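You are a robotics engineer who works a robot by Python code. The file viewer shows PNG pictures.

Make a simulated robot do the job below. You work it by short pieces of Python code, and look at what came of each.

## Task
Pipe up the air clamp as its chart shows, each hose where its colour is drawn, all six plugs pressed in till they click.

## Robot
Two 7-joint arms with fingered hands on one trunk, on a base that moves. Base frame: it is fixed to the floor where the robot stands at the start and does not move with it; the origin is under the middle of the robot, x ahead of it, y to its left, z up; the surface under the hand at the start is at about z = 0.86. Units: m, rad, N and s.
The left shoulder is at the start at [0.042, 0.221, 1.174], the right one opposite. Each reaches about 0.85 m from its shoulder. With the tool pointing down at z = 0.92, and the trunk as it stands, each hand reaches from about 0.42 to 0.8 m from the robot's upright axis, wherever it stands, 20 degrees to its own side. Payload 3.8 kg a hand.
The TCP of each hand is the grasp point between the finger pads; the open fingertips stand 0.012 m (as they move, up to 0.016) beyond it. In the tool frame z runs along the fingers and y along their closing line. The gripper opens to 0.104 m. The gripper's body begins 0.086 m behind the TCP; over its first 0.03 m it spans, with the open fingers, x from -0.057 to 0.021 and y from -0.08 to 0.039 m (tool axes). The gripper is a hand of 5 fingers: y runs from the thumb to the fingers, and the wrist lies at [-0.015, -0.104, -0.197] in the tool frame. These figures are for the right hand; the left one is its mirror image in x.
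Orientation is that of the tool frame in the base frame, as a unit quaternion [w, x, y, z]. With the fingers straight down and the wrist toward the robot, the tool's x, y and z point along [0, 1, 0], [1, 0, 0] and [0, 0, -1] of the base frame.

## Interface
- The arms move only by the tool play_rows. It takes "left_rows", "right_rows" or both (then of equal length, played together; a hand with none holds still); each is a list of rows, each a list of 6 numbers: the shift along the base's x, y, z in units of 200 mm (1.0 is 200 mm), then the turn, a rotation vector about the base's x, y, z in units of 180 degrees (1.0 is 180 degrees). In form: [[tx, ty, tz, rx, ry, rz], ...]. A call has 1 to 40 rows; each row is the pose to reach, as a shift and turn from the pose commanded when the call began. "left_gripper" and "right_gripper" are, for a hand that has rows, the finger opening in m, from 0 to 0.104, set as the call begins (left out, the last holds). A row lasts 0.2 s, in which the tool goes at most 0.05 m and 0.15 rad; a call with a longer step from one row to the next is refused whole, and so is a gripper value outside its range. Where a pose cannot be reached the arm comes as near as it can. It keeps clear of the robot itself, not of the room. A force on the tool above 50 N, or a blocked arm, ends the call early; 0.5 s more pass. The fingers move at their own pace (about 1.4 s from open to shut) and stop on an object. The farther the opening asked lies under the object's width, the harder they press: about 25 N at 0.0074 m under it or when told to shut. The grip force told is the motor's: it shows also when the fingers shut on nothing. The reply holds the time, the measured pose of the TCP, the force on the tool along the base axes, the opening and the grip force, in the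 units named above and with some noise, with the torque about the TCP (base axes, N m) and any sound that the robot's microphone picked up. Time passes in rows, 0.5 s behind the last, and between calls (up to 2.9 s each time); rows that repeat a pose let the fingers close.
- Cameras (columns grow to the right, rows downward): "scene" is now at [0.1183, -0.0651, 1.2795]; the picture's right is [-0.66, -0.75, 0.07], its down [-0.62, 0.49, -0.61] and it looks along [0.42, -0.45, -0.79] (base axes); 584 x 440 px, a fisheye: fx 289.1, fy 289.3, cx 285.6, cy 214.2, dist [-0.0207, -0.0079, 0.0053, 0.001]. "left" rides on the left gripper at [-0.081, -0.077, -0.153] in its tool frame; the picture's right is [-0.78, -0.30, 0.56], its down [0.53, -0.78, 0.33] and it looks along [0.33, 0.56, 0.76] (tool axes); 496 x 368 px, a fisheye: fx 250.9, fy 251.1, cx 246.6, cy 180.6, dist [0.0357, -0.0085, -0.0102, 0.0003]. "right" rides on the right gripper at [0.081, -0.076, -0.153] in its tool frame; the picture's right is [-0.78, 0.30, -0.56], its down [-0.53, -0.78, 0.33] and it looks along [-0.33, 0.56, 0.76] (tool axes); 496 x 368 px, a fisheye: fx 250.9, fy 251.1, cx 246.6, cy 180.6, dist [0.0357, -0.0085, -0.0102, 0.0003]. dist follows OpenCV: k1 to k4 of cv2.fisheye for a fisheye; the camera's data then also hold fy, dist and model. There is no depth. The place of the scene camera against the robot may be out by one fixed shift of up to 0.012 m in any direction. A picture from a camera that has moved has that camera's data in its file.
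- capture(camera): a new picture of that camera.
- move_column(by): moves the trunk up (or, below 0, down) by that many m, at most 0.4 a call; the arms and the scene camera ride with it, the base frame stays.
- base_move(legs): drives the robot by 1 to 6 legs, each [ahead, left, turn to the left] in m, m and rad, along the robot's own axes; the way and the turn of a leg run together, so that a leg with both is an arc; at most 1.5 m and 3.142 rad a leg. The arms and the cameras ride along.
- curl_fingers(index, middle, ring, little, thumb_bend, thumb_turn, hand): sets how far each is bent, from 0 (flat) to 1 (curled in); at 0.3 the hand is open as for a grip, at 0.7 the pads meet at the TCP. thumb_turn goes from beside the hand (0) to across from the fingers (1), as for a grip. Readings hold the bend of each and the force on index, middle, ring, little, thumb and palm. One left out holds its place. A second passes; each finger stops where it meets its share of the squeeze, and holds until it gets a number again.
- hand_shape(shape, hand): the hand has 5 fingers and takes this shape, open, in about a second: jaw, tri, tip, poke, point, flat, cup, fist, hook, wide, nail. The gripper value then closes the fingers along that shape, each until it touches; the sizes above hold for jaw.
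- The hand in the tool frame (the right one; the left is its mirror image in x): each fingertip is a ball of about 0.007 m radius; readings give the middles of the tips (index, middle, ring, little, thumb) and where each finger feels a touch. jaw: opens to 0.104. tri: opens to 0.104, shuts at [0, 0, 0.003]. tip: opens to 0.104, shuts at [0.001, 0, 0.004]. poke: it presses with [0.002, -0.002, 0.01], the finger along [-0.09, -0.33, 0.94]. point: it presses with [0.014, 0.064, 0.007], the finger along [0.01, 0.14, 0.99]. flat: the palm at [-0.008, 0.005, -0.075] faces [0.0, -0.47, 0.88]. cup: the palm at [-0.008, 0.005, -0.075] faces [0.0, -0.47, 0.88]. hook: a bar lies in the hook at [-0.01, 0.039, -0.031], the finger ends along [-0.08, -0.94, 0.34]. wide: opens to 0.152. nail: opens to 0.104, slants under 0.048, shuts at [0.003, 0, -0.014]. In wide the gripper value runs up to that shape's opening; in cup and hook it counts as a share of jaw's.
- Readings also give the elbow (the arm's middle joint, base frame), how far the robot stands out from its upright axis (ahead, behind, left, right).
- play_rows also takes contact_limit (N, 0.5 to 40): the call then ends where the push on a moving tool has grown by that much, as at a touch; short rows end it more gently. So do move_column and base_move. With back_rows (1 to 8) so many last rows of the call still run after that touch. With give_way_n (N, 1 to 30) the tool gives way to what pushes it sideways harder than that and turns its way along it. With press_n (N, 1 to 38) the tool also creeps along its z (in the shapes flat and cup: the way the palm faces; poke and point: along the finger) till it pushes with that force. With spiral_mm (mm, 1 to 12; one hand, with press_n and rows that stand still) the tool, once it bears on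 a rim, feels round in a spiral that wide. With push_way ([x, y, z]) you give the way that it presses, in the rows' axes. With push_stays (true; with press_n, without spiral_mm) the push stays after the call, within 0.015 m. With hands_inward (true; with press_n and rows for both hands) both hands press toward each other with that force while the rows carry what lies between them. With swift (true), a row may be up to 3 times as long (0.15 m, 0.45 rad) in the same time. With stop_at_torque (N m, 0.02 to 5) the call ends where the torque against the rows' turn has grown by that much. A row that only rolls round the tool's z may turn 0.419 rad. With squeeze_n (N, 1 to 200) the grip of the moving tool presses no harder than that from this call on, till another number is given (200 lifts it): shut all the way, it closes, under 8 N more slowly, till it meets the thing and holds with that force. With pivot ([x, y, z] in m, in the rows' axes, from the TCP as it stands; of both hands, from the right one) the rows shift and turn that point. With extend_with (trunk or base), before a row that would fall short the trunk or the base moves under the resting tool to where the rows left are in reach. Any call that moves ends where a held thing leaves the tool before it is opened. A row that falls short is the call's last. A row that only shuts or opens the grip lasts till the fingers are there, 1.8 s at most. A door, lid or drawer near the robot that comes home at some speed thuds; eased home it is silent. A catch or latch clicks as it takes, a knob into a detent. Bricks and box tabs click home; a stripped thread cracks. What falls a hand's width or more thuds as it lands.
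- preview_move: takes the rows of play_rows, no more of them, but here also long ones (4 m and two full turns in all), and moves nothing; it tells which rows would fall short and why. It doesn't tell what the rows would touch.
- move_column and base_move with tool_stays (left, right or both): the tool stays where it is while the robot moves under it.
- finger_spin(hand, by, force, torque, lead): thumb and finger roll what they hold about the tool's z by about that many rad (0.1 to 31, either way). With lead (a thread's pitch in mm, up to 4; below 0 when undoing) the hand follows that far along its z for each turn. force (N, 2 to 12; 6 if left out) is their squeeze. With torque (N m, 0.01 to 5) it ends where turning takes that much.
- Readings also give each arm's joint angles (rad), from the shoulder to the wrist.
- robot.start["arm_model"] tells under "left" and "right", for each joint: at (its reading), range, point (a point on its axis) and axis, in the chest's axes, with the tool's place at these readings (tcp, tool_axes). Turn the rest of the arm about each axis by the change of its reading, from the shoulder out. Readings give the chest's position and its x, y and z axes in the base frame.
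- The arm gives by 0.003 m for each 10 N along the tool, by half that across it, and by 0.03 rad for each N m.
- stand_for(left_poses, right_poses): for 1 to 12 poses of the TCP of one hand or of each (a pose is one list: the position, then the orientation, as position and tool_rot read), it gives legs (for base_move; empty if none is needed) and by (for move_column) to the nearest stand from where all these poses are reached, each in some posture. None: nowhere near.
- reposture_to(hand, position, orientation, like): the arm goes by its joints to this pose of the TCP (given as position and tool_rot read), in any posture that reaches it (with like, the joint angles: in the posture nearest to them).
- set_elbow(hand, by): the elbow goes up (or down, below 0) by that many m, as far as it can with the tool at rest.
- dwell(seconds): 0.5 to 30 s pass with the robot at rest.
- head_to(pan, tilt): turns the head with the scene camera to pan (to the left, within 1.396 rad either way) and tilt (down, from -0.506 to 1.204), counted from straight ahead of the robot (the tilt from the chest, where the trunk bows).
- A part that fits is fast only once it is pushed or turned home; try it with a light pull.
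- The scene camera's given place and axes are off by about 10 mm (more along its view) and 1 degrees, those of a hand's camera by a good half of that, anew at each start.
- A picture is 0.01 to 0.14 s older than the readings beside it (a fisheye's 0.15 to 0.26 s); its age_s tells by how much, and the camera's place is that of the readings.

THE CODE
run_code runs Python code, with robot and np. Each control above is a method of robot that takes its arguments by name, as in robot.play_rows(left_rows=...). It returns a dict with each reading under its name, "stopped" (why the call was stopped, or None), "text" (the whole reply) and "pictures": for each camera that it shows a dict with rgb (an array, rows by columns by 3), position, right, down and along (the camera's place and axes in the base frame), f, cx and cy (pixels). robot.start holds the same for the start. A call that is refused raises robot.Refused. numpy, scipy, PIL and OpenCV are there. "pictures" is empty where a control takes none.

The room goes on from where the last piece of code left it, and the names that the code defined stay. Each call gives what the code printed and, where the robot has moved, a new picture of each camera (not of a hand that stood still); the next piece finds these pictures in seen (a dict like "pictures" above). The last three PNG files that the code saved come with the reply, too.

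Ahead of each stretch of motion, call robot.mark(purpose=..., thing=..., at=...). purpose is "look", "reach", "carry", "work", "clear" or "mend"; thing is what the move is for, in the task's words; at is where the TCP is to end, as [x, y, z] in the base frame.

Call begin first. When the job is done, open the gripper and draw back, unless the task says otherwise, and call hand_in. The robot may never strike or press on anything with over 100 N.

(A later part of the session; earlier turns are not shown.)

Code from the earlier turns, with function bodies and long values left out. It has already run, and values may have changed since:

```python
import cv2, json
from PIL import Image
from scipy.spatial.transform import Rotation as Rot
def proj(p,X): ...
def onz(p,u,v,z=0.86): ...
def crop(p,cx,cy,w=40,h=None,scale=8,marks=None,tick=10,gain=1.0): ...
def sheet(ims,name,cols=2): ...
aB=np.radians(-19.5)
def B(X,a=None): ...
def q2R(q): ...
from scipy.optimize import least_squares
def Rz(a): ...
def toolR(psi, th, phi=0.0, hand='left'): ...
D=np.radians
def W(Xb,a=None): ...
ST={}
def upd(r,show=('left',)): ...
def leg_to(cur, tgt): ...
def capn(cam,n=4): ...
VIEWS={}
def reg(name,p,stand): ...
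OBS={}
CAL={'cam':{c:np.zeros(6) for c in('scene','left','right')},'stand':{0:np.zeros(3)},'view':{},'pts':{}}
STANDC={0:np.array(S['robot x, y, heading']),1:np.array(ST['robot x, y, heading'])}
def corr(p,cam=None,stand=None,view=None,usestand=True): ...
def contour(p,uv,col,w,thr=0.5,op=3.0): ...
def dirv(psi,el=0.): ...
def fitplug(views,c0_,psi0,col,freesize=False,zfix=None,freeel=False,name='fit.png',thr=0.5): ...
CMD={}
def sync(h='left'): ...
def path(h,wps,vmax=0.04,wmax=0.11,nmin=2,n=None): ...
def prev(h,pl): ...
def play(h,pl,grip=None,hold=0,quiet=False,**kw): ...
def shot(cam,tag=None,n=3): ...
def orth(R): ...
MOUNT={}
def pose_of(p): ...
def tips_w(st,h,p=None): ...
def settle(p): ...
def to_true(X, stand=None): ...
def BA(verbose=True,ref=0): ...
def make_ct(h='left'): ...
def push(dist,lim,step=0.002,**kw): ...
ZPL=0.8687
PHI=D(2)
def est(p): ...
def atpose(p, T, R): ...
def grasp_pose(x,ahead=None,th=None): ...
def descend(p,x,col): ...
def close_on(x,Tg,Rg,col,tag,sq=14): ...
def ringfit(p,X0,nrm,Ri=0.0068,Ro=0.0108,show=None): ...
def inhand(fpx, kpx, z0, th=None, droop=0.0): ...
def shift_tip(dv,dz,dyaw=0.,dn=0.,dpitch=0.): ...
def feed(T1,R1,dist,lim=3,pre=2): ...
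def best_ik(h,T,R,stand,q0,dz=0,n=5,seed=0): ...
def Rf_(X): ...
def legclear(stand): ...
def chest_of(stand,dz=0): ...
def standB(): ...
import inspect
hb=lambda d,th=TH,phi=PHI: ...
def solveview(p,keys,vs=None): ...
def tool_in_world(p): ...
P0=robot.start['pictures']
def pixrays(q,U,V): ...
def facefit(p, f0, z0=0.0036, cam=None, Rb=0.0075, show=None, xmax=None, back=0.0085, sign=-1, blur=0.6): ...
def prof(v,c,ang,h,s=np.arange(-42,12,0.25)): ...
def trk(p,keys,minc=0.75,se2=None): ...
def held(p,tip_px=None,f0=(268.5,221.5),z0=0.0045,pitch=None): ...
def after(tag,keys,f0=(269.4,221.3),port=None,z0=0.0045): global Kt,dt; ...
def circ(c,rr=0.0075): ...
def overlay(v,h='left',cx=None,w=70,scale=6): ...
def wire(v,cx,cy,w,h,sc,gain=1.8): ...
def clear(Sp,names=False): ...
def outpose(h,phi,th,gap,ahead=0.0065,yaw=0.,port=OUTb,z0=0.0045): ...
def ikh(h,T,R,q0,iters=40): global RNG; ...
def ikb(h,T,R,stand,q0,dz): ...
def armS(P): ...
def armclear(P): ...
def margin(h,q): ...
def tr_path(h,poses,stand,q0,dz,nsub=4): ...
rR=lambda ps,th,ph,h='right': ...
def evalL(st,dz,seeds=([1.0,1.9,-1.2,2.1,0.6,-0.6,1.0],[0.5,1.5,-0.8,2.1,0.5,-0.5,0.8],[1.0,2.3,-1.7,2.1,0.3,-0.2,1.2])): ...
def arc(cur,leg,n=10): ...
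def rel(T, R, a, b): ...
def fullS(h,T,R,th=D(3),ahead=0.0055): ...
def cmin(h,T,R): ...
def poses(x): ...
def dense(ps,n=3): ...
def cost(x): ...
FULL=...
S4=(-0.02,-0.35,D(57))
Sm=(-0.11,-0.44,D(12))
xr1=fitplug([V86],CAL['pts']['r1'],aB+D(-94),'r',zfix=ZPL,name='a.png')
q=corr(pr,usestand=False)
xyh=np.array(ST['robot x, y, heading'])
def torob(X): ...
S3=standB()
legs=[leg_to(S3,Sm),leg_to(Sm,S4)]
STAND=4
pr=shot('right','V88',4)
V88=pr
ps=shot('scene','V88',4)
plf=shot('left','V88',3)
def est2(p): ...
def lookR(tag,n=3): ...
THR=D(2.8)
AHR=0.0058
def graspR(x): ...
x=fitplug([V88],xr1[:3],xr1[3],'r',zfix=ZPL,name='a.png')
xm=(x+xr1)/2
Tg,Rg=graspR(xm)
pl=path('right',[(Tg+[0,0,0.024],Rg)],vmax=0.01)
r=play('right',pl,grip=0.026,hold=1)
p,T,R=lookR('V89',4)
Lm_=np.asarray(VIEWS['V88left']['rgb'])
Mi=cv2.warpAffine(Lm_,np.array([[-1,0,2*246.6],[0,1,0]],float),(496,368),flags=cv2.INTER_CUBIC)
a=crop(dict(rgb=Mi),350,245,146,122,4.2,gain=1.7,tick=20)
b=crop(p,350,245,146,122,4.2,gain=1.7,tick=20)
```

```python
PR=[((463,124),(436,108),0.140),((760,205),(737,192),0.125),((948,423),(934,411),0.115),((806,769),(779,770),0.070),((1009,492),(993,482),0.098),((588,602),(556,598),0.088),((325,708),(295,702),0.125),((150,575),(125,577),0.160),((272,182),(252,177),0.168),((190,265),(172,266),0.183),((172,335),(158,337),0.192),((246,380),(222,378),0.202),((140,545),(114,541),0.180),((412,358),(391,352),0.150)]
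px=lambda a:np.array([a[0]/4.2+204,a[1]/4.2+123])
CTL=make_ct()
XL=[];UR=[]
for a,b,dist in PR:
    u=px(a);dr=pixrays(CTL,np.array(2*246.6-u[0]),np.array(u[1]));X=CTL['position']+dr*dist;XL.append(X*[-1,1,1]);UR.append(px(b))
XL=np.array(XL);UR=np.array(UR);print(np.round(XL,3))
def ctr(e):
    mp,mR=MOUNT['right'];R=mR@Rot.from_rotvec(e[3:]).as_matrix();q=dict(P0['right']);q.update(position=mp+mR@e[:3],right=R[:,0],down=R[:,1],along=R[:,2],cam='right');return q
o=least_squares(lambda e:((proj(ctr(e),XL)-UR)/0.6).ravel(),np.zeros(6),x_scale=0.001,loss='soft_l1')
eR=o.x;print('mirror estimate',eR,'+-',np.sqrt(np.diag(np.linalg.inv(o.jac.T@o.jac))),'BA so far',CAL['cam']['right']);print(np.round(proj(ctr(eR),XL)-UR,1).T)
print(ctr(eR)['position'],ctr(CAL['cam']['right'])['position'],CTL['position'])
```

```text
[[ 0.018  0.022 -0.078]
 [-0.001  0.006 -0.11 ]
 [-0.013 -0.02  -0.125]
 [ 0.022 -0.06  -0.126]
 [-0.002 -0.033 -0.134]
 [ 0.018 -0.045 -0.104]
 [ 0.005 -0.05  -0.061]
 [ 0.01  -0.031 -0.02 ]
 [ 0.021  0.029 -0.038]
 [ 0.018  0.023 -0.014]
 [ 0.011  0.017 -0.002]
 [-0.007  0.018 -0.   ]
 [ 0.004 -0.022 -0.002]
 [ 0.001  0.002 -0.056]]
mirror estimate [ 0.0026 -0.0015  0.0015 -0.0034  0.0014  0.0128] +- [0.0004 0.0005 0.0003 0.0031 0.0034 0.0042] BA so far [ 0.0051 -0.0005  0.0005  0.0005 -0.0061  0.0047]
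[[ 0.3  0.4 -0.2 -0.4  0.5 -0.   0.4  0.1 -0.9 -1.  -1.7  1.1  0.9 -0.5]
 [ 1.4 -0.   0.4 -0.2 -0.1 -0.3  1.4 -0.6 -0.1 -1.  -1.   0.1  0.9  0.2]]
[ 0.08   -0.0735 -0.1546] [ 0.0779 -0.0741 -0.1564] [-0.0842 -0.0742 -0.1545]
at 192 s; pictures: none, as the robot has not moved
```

```python
import inspect
CAL['cam']['right']=np.array(eR)
p=VIEWS['V89right'] if isinstance(VIEWS,dict) and 'V89right' in VIEWS else None
print(type(VIEWS), list(VIEWS)[-6:] if isinstance(VIEWS,dict) else [v['name'] for v in VIEWS[-6:]])
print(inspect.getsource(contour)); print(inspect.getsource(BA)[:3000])
p90,T,R=lookR('V90',5)
print(np.round(B(T),4),np.round(B(CMD['right'][0]),4),PHI,THR,AHR)
s90=shot('scene','V90',3)
Image.fromarray(cv2.resize(np.asarray(p90['rgb']).astype(np.uint8),None,fx=2,fy=2,interpolation=cv2.INTER_CUBIC)).save('a.png')
Image.fromarray(cv2.resize(np.asarray(s90['rgb']).astype(np.uint8),None,fx=2,fy=2,interpolation=cv2.INTER_CUBIC)).save('b.png')
```

```text
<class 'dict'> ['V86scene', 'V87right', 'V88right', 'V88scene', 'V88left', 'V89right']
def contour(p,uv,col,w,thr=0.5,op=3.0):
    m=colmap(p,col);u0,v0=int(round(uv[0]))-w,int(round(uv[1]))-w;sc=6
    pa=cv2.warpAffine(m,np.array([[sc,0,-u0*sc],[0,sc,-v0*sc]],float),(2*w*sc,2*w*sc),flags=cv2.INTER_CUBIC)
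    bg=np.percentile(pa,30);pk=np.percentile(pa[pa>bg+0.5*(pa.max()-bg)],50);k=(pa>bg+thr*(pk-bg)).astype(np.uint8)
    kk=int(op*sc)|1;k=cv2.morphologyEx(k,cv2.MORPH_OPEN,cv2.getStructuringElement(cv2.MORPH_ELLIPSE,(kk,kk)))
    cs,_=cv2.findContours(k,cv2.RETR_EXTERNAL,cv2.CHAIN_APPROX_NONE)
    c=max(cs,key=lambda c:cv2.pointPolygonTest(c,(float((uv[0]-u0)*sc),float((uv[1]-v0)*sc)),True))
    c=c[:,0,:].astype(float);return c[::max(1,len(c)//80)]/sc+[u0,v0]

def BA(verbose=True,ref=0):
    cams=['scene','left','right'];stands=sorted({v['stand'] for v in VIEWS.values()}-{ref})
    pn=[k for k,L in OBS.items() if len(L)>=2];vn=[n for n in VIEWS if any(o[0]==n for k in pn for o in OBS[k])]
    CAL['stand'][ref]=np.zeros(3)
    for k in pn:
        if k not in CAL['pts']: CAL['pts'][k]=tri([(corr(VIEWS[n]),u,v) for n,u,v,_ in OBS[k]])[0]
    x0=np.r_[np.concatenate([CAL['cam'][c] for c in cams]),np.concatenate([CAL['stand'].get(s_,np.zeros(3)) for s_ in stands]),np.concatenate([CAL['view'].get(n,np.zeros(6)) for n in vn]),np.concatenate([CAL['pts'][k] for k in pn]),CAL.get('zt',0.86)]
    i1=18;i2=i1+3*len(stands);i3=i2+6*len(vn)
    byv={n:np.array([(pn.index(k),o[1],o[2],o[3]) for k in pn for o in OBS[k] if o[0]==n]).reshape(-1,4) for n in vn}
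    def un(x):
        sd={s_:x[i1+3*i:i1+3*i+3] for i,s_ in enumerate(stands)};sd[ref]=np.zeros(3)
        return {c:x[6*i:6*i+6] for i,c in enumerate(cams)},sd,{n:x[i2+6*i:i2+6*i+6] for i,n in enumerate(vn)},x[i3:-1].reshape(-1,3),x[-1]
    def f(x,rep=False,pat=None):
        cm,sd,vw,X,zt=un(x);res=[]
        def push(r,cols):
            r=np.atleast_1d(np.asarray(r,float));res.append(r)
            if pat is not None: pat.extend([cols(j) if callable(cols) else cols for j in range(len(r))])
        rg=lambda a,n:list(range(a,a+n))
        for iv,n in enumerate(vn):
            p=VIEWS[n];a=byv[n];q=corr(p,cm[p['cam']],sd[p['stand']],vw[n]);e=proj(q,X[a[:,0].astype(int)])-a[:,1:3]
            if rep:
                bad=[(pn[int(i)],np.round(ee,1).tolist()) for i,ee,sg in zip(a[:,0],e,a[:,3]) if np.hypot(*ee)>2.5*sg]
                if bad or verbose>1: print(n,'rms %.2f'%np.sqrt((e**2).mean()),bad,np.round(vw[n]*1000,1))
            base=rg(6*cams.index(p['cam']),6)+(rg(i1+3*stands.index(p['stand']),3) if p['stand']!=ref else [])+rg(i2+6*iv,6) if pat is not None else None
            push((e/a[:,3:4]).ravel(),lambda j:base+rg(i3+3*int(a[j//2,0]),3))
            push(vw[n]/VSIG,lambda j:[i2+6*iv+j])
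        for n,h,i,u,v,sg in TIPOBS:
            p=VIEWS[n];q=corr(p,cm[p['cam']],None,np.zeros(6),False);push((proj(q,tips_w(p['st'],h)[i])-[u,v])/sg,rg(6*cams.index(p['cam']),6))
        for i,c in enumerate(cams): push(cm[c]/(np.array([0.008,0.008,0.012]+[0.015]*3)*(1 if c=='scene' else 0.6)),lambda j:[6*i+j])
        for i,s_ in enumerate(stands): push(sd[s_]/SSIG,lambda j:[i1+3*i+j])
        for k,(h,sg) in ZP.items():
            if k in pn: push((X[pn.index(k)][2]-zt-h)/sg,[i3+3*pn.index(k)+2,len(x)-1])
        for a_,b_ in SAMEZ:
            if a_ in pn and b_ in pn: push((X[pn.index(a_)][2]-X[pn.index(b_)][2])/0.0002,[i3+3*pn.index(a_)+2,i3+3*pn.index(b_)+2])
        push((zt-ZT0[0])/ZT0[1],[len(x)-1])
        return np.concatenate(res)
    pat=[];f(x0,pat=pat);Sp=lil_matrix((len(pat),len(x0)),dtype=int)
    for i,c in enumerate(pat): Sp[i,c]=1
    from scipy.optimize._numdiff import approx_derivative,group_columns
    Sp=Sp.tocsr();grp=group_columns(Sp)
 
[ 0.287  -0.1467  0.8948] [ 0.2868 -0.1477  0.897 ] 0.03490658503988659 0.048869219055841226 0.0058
at 192 s; pictures: a.png, b.png
```

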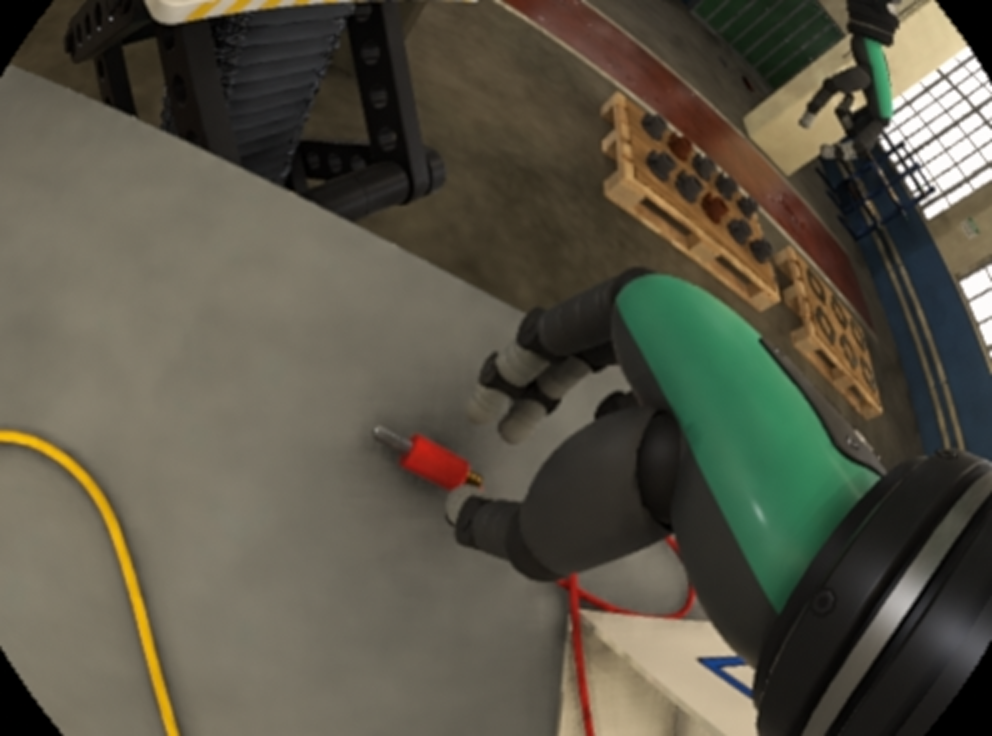

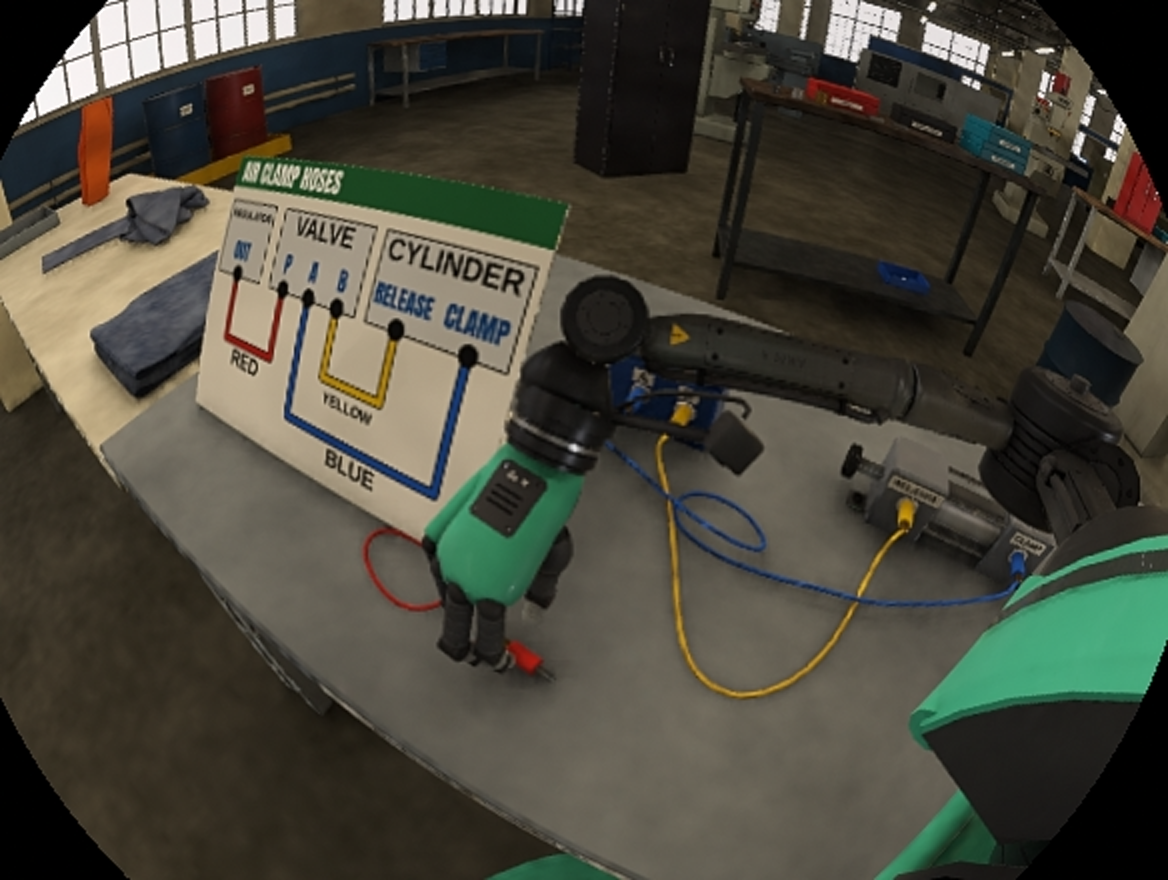

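```python
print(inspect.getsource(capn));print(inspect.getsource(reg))
print(np.round(B(ST['right_position']),4))
for n in ['V87right','V88right','V89right','V90right']:
    pp=VIEWS[n];T,R=pose_of(pp);print(n,np.round(B(T),4),np.round(Rot.from_matrix(R@CMD['right'][1].T).as_rotvec(),4))
xs=[]
for n in ['V89right','V90right']:
    xs.append(fitplug([VIEWS[n]],xm[:3],xm[3],'red',zfix=ZPL,name='fit_%s.png'%n))
for xx in xs:
    T,R=graspR(xx);print(np.round(B(T),4),np.round(Rot.from_matrix(R@CMD['right'][1].T).as_rotvec(),4))
```

```text
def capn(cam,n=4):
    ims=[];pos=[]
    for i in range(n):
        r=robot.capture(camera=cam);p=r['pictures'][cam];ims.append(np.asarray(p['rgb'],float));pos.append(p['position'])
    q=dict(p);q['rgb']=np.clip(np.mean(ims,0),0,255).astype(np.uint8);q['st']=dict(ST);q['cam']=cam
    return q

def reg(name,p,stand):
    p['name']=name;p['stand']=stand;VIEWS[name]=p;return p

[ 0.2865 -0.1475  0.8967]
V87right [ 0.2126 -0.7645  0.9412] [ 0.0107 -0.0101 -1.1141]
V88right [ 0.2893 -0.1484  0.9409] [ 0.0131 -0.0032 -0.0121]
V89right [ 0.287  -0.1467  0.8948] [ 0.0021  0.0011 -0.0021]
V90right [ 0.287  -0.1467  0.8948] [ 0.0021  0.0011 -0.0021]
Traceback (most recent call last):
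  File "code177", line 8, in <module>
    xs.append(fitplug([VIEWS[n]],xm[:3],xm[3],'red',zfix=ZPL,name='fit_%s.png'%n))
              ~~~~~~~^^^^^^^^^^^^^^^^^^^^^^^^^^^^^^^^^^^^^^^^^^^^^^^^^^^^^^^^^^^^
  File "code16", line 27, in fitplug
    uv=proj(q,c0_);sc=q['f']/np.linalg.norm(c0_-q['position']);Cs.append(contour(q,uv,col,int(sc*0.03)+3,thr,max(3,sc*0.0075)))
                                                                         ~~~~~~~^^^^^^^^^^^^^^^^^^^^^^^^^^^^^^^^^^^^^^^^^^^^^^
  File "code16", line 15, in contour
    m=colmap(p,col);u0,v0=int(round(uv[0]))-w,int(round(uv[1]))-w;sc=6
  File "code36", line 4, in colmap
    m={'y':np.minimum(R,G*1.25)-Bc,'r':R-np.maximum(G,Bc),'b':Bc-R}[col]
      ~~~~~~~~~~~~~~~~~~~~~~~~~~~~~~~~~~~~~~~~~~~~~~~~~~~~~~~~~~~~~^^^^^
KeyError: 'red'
at 192 s; pictures: none, as the robot has not moved
```

```python
p=VIEWS['V90right']
Tm=(pose_of(p)[0]+np.array(ST['right_position'])+CMD['right'][0])/3;Rm=orth(pose_of(p)[1]+q2R(ST['right_tool_rot'])+CMD['right'][1])
pm=atpose(p,Tm,Rm)
xa=fitplug([pm],xm[:3],xm[3],'r',zfix=ZPL,name='fit.png')
xb=fitplug([VIEWS['V88right']],xm[:3],xm[3],'r',zfix=ZPL,name='fit2.png')
for xx in (xa,xb):
    T,R=graspR(xx);print(np.round(B(T),4),np.round(Rot.from_matrix(R@CMD['right'][1].T).as_rotvec(),4))
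print(np.round(B(CMD['right'][0]),4))
tw=tips_w(ST,'right');print(np.round((tw-Tm)@Rm,4))
```

```text
plug [ 0.2177 -0.2425  0.8686] bench [ 0.2862 -0.1559  0.8686] psi_b -99.1 el -0.0 L 0.0250 r 0.0075 cost 5.1
plug [ 0.2182 -0.2419  0.8686] bench [ 0.2864 -0.1552  0.8686] psi_b -98.9 el -0.0 L 0.0250 r 0.0076 cost 2.5
[ 0.2853 -0.1502  0.873 ] [ 0.     -0.      0.0034]
[ 0.2855 -0.1495  0.873 ] [ 0.     -0.      0.0076]
[ 0.2868 -0.1477  0.897 ]
[[ 0.0095  0.0204  0.0038]
 [-0.0075  0.0208  0.004 ]
 [-0.0248 -0.007  -0.0555]
 [-0.0353 -0.0081 -0.0624]
 [ 0.     -0.0205  0.0019]]
at 192 s; pictures: fit.png, fit2.png
```

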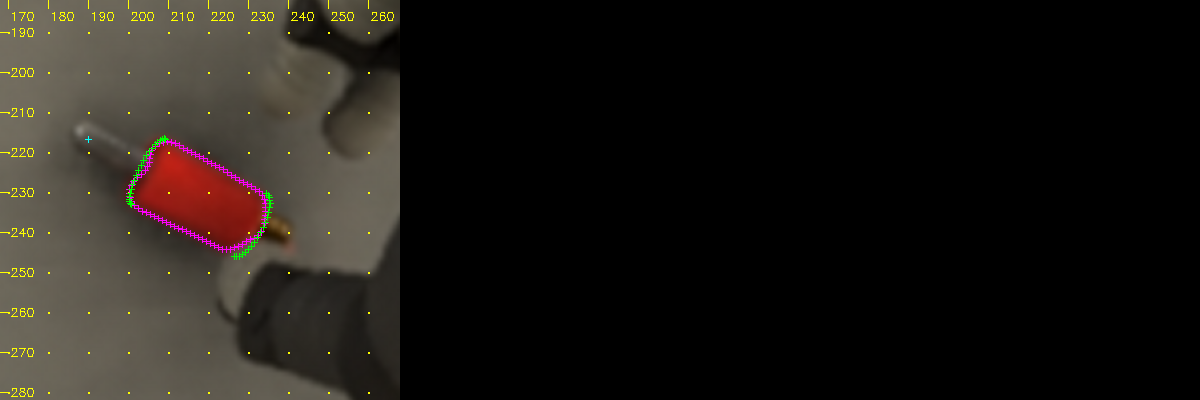

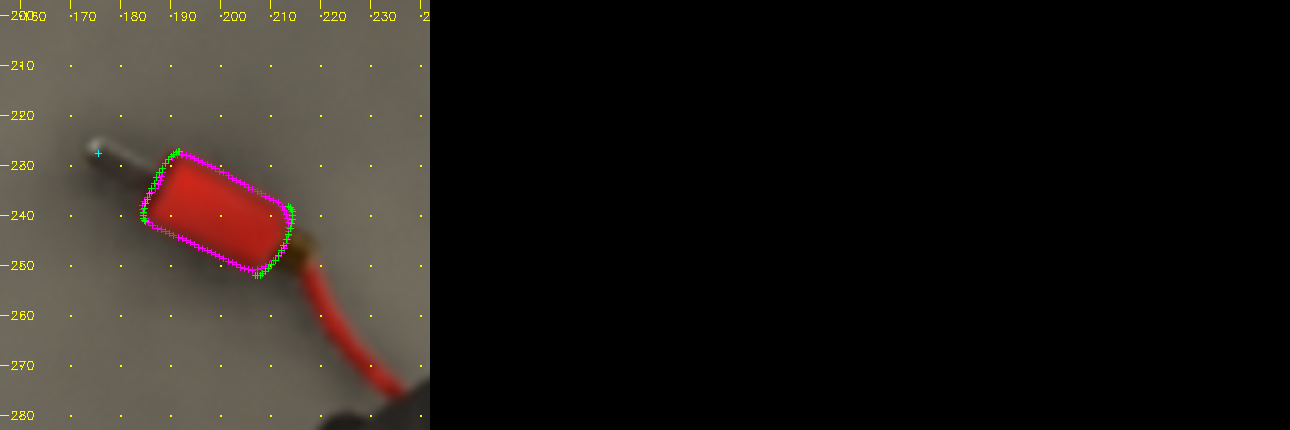

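```python
xg=0.6*xa+0.4*xb
Tg,Rg=graspR(xg)
robot.mark(purpose='reach',thing='red hose plug (second end)',at=Tg.tolist())
T0=CMD['right'][0]
pl=path('right',[(Tg+[0,0,0.010],Rg),(Tg,Rg)],vmax=0.005)
print(len(pl))
r=play('right',pl,hold=1,contact_limit=3)
p,T,R=lookR('V91',4)
print(np.round(B(T),4))
Tm=(T+np.array(ST['right_position'])+CMD['right'][0])/3;Rm=orth(R+q2R(ST['right_tool_rot'])+CMD['right'][1])
CTR=ctr(eR)
F,K,d=facefit(p,(219.5,221.5),z0=0.0043,cam=CTR,sign=1,back=0.008)
sheet([crop(p,232,222,50,40,8,gain=1.4,marks=[proj(CTR,F),proj(CTR,K)])],'a.png',1)
```

```text
7
t=194.0 stopped=None
right pos [ 0.2197 -0.2372  0.875 ] bench [ 0.2863 -0.1503  0.875 ] F [-0.8, -0.5, -0.5] Fb [-0.6 -0.7 -0.5] T [0.02, -0.01, -0.03] open 0.0252 grip 0.1 ff [0.1, 0.0, 0.1, 0.0, 0.1, 0.0]
   q [1.136, 1.162, -1.164, 2.103, -1.187, 1.309, 1.976] elbow_b [ 0.477 -0.466  1.074]
{"right joints allow a turn about the tool's z of": [0.873, -3.491], 'stops so far': 1}
   n=8 err_b [ 0.0009 -0.0003  0.002 ] rot [0.003 0.001 0.002]
[ 0.2865 -0.15    0.8735]
V91right front [ 0.0198 -0.0002  0.0057] px [218.3 218.5] tip px [200.3 207.9] yaw 1.7 pitch(tool) 4.0 +-0.4 r 0.0078 cost 427
at 194 s; pictures: scene, right, a.png
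```

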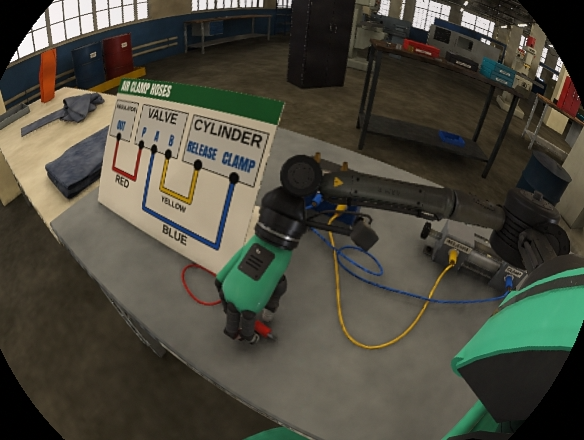

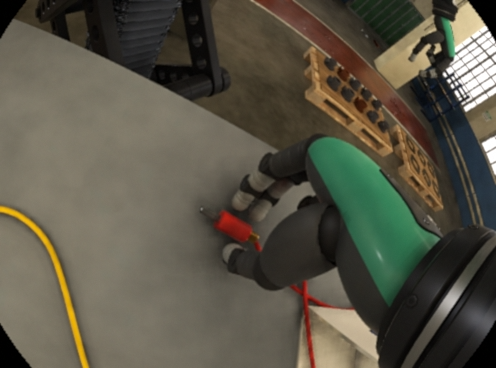

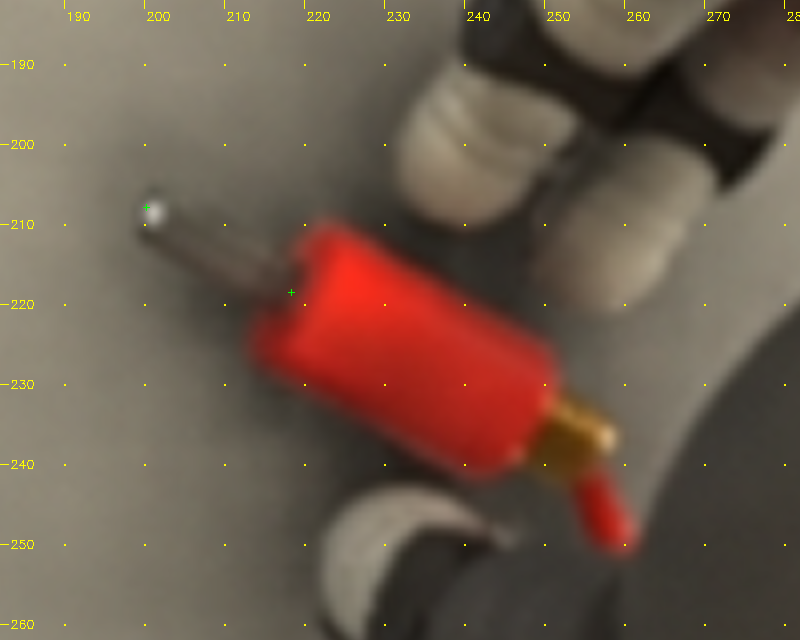

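```python
pm=atpose(p,Tm,Rm)
xc=fitplug([pm],xg[:3],xg[3],'r',zfix=ZPL,name='fit.png')
T2,R2=graspR(xc);print(np.round(B(T2),4),np.round(B(Tm),4),np.round(Rot.from_matrix(R2@Rm.T).as_rotvec(),4))
print('centre in tool',np.round((to_true(xc[:3])-Tm)@Rm,4))
tw=tips_w(ST,'right');print(np.round(tw[:,2],4));print({k:v for k,v in ST.items() if k.startswith('right') and ('touch' in k or 'finger' in k)})
```

```text
plug [ 0.2175 -0.2424  0.8685] bench [ 0.2859 -0.1559  0.8685] psi_b -100.3 el -0.0 L 0.0250 r 0.0074 cost 4.4
[ 0.2852 -0.1503  0.873 ] [ 0.286  -0.1501  0.8738] [-0.0021 -0.0009 -0.0228]
centre in tool [0.0059 0.0003 0.0056]
[0.8724 0.8708 0.9285 0.9349 0.8718]
{'right_finger forces': [0.1, 0.0, 0.1, 0.0, 0.1, 0.0], 'right_fingertips': [[0.0092, 0.0206, 0.0038], [-0.0078, 0.0205, 0.0046], [-0.0252, -0.0071, -0.055], [-0.0357, -0.0082, -0.0619], [-0.0003, -0.0208, 0.0024]]}
at 194 s; pictures: fit.png
```

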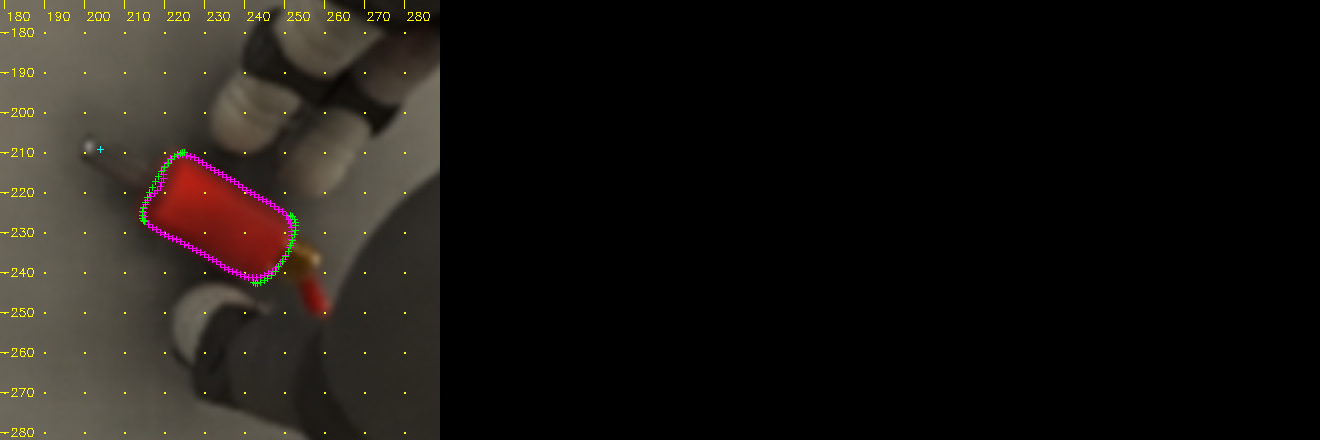

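```python
T0,R0=CMD['right']
T1=T0+0.0006*R0[:,0]+np.array([0,0,-0.0018])+0.0003*R0[:,1]
robot.mark(purpose='reach',thing='red hose plug (second end)',at=T1.tolist())
r=play('right',[(T0+(T1-T0)*0.7,R0),(T1,R0)],grip=0.0,hold=3,squeeze_n=14)
print(ST['right_fingertips'],[ (k,v) for k,v in ST.items() if k.startswith('right') and 'touch' in k])
p,T,R=lookR('V92',4)
print(np.round(B(T),4))
F,K,d=facefit(p,(219.5,219.5),z0=0.0036,cam=CTR,sign=1,back=0.008)
sheet([crop(p,232,222,50,40,8,gain=1.4,marks=[proj(CTR,F),proj(CTR,K)])],'a.png',1)
```

```text
t=195.5 stopped=None
right pos [ 0.2186 -0.237   0.8723] bench [ 0.2852 -0.1504  0.8723] F [-0.6, 0.4, 1.5] Fb [-0.7  0.2  1.5] T [-0.03, -0.01, -0.03] open 0.0092 grip 9.9 ff [6.3, 4.7, 0.0, 0.0, 11.6, 0.0]
   q [1.133, 1.161, -1.166, 2.105, -1.192, 1.304, 1.976] elbow_b [ 0.477 -0.466  1.074]
{'left_mean force': [0.05, -0.28, 0.23], 'right_mean force': [0.19, -0.07, 1.17], 'right_touch': [[0.0086, 0.007, 0.0056], [-0.0063, 0.0072, 0.0037], None, None, [-0.0003, -0.0067, 0.004]], "right joints allow a turn about the tool's z of": [0.873, -3.491], 'stops so far': 1}
   n=5 err_b [0.0002 0.     0.0011] rot [0.003 0.001 0.002]
[[0.0089, 0.0109, 0.0032], [-0.0103, 0.0114, 0.0034], [-0.0248, -0.007, -0.0603], [-0.0359, -0.0068, -0.0657], [0.0003, -0.0116, 0.0036]] [('right_touch', [[0.0086, 0.007, 0.0056], [-0.0063, 0.0072, 0.0037], None, None, [-0.0003, -0.0067, 0.004]])]
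[ 0.2857 -0.1489  0.8702]
V92right front [ 0.0187 -0.0004  0.0048] px [220.  219.2] tip px [201.6 209.5] yaw -1.0 pitch(tool) 3.7 +-0.4 r 0.0075 cost 478
at 195 s; pictures: scene, right, a.png
```

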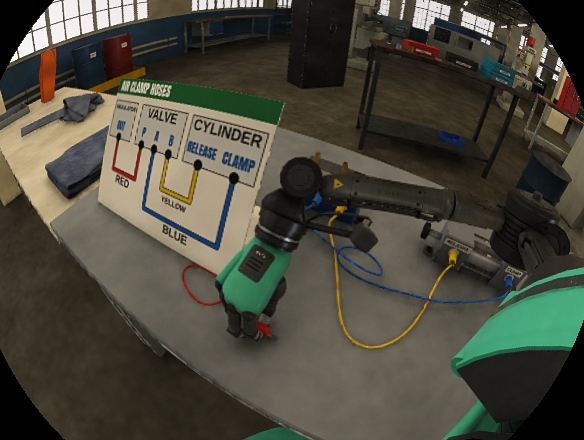

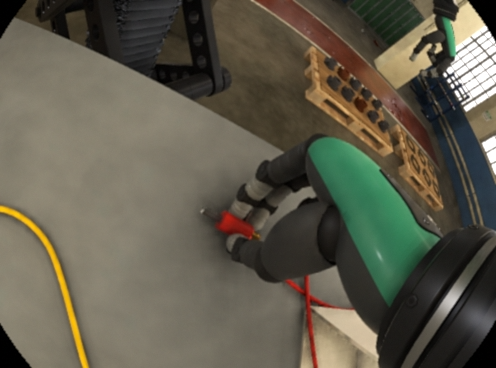

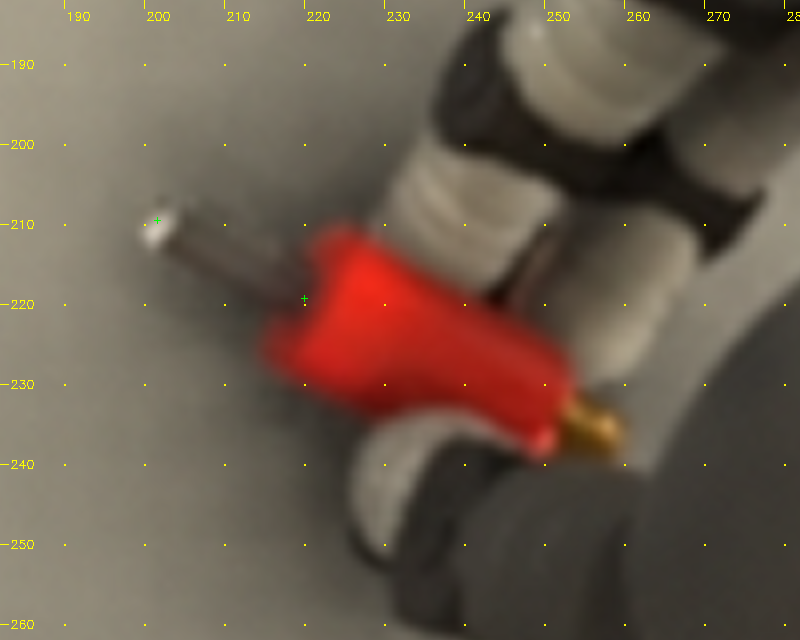

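```python
def b2w(T,R): return to_true(W(T)),Rz(-CAL['stand'][STAND][2])@Rz(aB)@R
print(CAL['stand'][STAND])
wps=[b2w(T,R) for T,R in FULL[1:11]]
wps[0]=(CMD['right'][0]+[0,0,0.035],CMD['right'][1])
pl=path('right',wps);print(len(pl))
r=prev('right',pl[:40])
for T,R in wps:
    q=corr(atpose(p,T,R));print(np.round(B(T),3),'cam',np.round(B(q['position']),3),'OUT px',np.round(proj(q,CAL['pts']['OUT']),1),'dist %.3f'%np.linalg.norm(q['position']-CAL['pts']['OUT']))
print({k:np.round(B(v),4).tolist() for k,v in CAL['pts'].items()})
```

```text
[ 0.0013 -0.0004  0.0001]
36
preview: every row is in reach
right fingertips at the last pose, as now bent (base frame): [[0.569, -0.042, 0.895], [0.552, -0.034, 0.894], [0.514, -0.081, 0.927], [0.502, -0.082, 0.928], [0.563, -0.034, 0.917]]
[ 0.285 -0.15   0.906] cam [ 0.353 -0.234  1.062] OUT px [391.9 459.7] dist 0.478
[ 0.349 -0.25   0.99 ] cam [ 0.421 -0.305  1.156] OUT px [294.4 478.3] dist 0.548
[ 0.459 -0.28   1.05 ] cam [ 0.493 -0.359  1.219] OUT px [175.9 386.3] dist 0.607
[ 0.534 -0.17   1.048] cam [ 0.599 -0.297  1.173] OUT px [145.8 249.2] dist 0.524
[ 0.54  -0.09   1.035] cam [ 0.625 -0.185  1.176] OUT px [126.  239.4] dist 0.435
[ 0.545 -0.01   1.021] cam [ 0.644 -0.075  1.17 ] OUT px [126.3 211.9] dist 0.354
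[0.538 0.06  1.005] cam [0.646 0.016 1.154] OUT px [148.5 173.1] dist 0.292
[0.519 0.11  0.978] cam [0.633 0.067 1.123] OUT px [175.  138.8] dist 0.239
[0.517 0.138 0.943] cam [0.632 0.065 1.076] OUT px [188.2 142.8] dist 0.198
[0.541 0.15  0.905] cam [0.61  0.012 1.015] OUT px [192.1 203.7] dist 0.181
{'dCL': [0.4158, -0.0245, 1.0095], 'dRE': [0.4151, 0.0515, 1.0091], 'dB': [0.4141, 0.1275, 1.0088], 'dA': [0.4133, 0.1695, 1.0085], 'dP': [0.4126, 0.2119, 1.0088], 'P': [0.5789, -0.0677, 0.9047], 'A': [0.5773, -0.1174, 0.9047], 'B': [0.5761, -0.1671, 0.9047], 'REL': [0.5697, -0.4145, 0.9047], 'CL': [0.5656, -0.559, 0.9047], 'chTR': [0.4835, -0.0693, 1.124], 'chBR': [0.3325, -0.0716, 0.8636], 'chBL': [0.3274, 0.3527, 0.8623], 'cTL': [0.7035, -0.9257, 1.1294], 'cTR': [0.6932, -1.3468, 1.131], 'cBL': [0.5619, -0.925, 0.8619], 'cBR': [0.6209, -0.5914, 0.9412], 'cF': [0.7533, -0.9307, 0.8637], 'imp': [0.3553, -1.0202, 0.8911], 'bolt1': [0.3954, -1.2055, 0.8742], 'bolt2': [0.3017, -1.2019, 0.8739], 'sign': [2.617, -1.9871, 1.1055], 'y1': [0.5453, -0.6806, 0.8689], 'y2': [0.521, -0.7112, 0.8688], 'r1': [0.2837, -0.1555, 0.8685], 'r2': [0.2453, -0.153, 0.8684], 'b1': [0.7689, -0.5651, 0.869], 'b2': [0.7306, -0.5683, 0.8692], 'foot': [0.5249, -0.0698, 0.8637], 'gus': [0.5153, 0.0121, 0.8631], 'OUT': [0.5854, 0.1526, 0.9043], 'regBRb': [0.5865, 0.1227, 0.8617], 'regBR': [0.6373, 0.1208, 0.9838], 'gus2': [0.5121, 0.2625, 0.8631], 'footL': [0.522, 0.3513, 0.8631], 'sil2': [0.6061, -0.1476, 0.9822], 'vbolt': [0.6009, -0.2088, 0.8673], 'vcorR': [0.6311, -0.1958, 0.9341], 'vcorF': [0.5791, -0.1947, 0.9375], 'y1b': [0.5436, -0.1629, 0.8687], 'cyA': [0.5723, -0.4446, 0.9408], 'cyB': [0.6269, -0.4466, 0.9406], 'cyC': [0.5741, -0.3864, 0.9406], 'cFR': [0.5675, -0.5895, 0.941], 'cFL': [0.5693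, -0.5308, 0.9409], 'cbolt': [0.5891, -0.6049, 0.8724], 'cft1': [0.6013, -0.6148, 0.8658], 'cft2': [0.576, -0.6142, 0.866], 'old_cBR': [0.5472, -1.3463, 0.8665], 'S1t': [0.6078, -0.0878, 0.9829], 'S2t': [0.6058, -0.1476, 0.9826], 'ynut': [0.5458, -0.1666, 0.9061]}
at 195 s; pictures: scene
```

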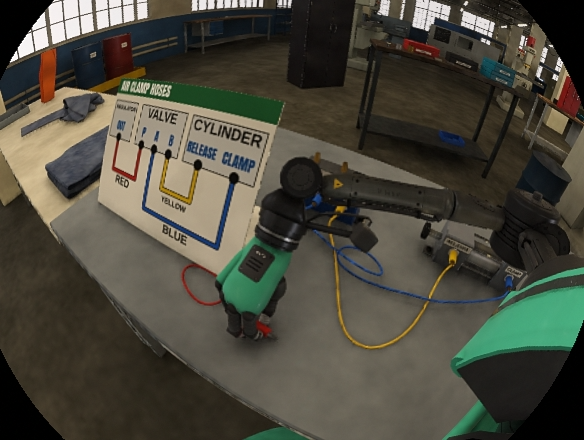

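```python
pl=path('right',wps[:4],vmax=0.03,wmax=0.10);print(len(pl))
robot.mark(purpose='carry',thing='red hose plug (second end) to regulator OUT',at=wps[-1][0].tolist())
r=play('right',pl,hold=1)
print(ST['right_fingertips'],ST.get('right_touch'))
p,T,R=lookR('V93',4);s=shot('scene','V93',3)
F,K,d=facefit(p,(219.5,219.5),z0=0.0036,cam=CTR,sign=1,back=0.008)
Image.fromarray(cv2.resize(np.asarray(p['rgb']).astype(np.uint8),None,fx=2.5,fy=2.5,interpolation=cv2.INTER_CUBIC)).save('a.png')
Image.fromarray(cv2.resize(np.asarray(s['rgb']).astype(np.uint8),None,fx=2,fy=2,interpolation=cv2.INTER_CUBIC)).save('b.png')
```

```text
24
t=201.0 stopped=None
right pos [ 0.4473 -0.3416  1.0485] bench [ 0.5357 -0.1727  1.0485] F [-0.2, -0.1, -0.3] Fb [-0.2 -0.2 -0.3] T [0.04, 0.0, -0.01] open 0.0085 grip 9.6 ff [4.2, 4.7, 0.1, 0.1, 8.5, 0.0]
   q [1.522, 1.854, -1.166, 2.21, -1.372, 1.148, -0.086] elbow_b [ 0.41  -0.632  1.166]
{'right_touch': [[0.0082, 0.0051, 0.0052], [-0.0057, 0.0084, 0.0041], None, None, [0.0005, -0.0071, 0.0042]], "right joints allow a turn about the tool's z of": [4.189, -0.873], 'stops so far': 1}
   n=25 err_b [ 0.0013 -0.0025  0.0007] rot [-0.001 -0.004  0.   ]
[[0.0089, 0.0109, 0.0032], [-0.0087, 0.0121, 0.004], [-0.0246, -0.0035, -0.0661], [-0.0366, -0.0062, -0.0701], [0.0004, -0.0126, 0.0033]] [[0.0082, 0.0051, 0.0052], [-0.0057, 0.0084, 0.0041], None, None, [0.0005, -0.0071, 0.0042]]
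V93right front [ 0.0198 -0.003   0.0048] px [217.6 221.4] tip px [198.6 212.7] yaw -4.2 pitch(tool) 3.4 +-0.3 r 0.0076 cost 1444
at 201 s; pictures: scene, right, a.png, b.png
```

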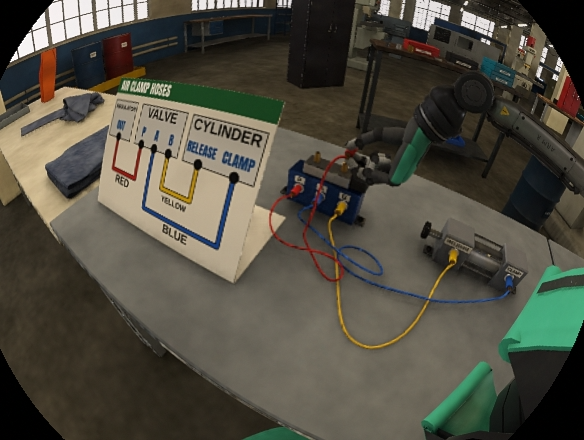

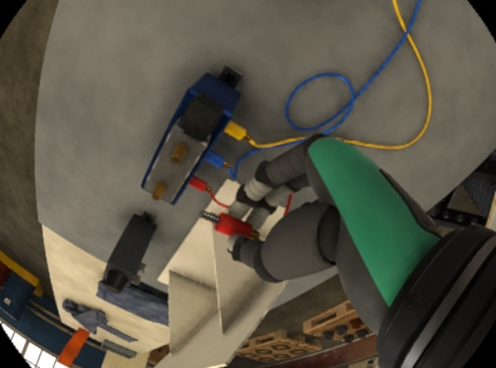

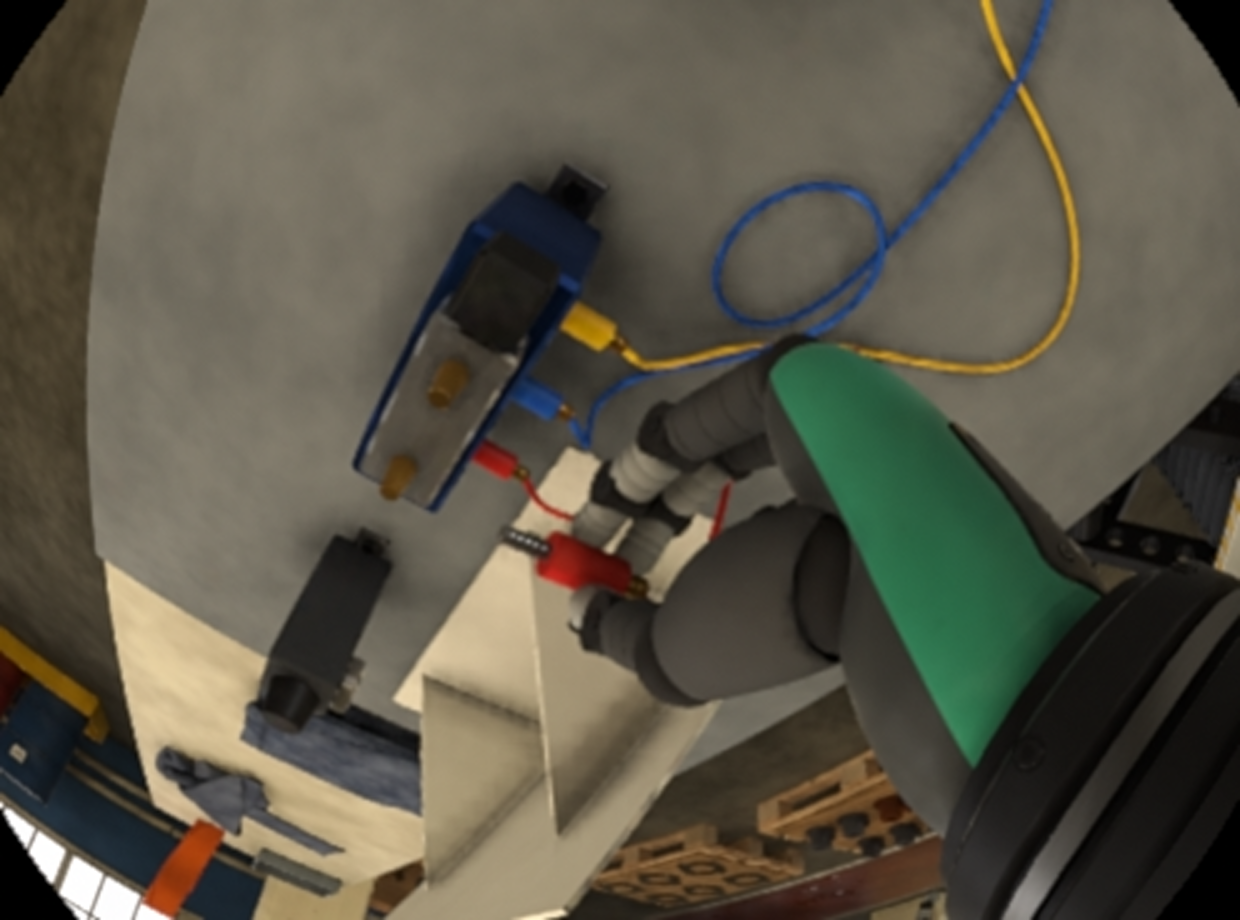

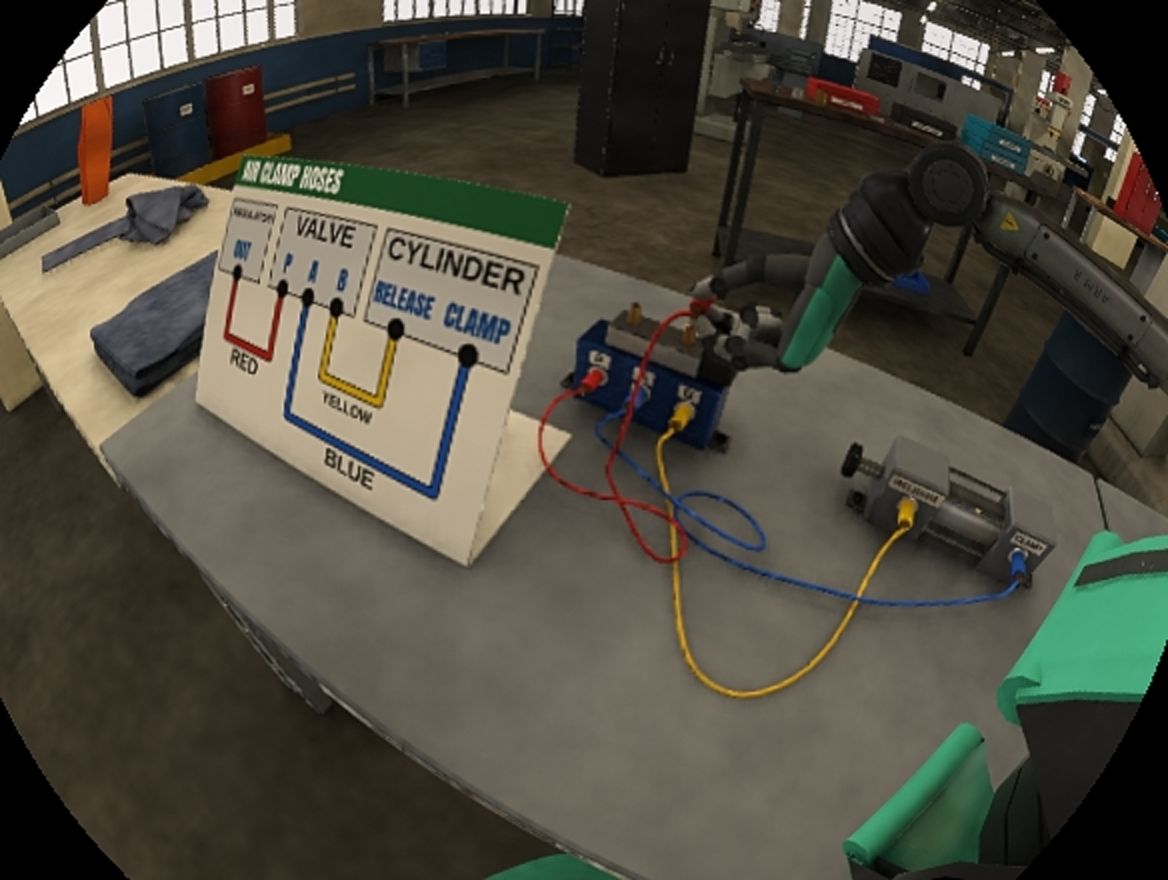

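```python
Tm,Rm=est2(p);print(np.round(B(pose_of(p)[0]),4),np.round(B(ST['right_position']),4))
q=corr(p)
keys=['S1t','S2t','vbolt','foot','gus','gus2','footL','ynut','chTR','regBR','regBRb','vcorR','vcorF','OUT']
ims=[]
for k in keys:
    uv=proj(q,CAL['pts'][k]);im=crop(p,uv[0],uv[1],12,12,11,marks=[uv],gain=1.5,tick=5);cv2.putText(im,k,(5,255),0,0.6,(255,255,255),2);ims.append(im);print(k,np.round(uv,1),len(OBS.get(k,[])))
sheet(ims,'a.png',5)
```

```text
[ 0.5341 -0.1717  1.0477] [ 0.5357 -0.1727  1.0485]
S1t [154.2 197.2] 10
S2t [174.4 159.6] 8
vbolt [228.2  76.9] 23
foot [227.1 178.3] 13
gus [209.8 211.1] 37
gus2 [168.3 269.2] 31
footL [155.6 280.3] 31
ynut [245.6 138.3] 4
chTR [227.2 365.3] 4
regBR [107.6 263.7] 3
regBRb [156.  226.2] 3
vcorR [186.1  88.8] 23
vcorF [229.3 115.9] 18
OUT [145.7 249.6] 3
at 201 s; pictures: a.png
```

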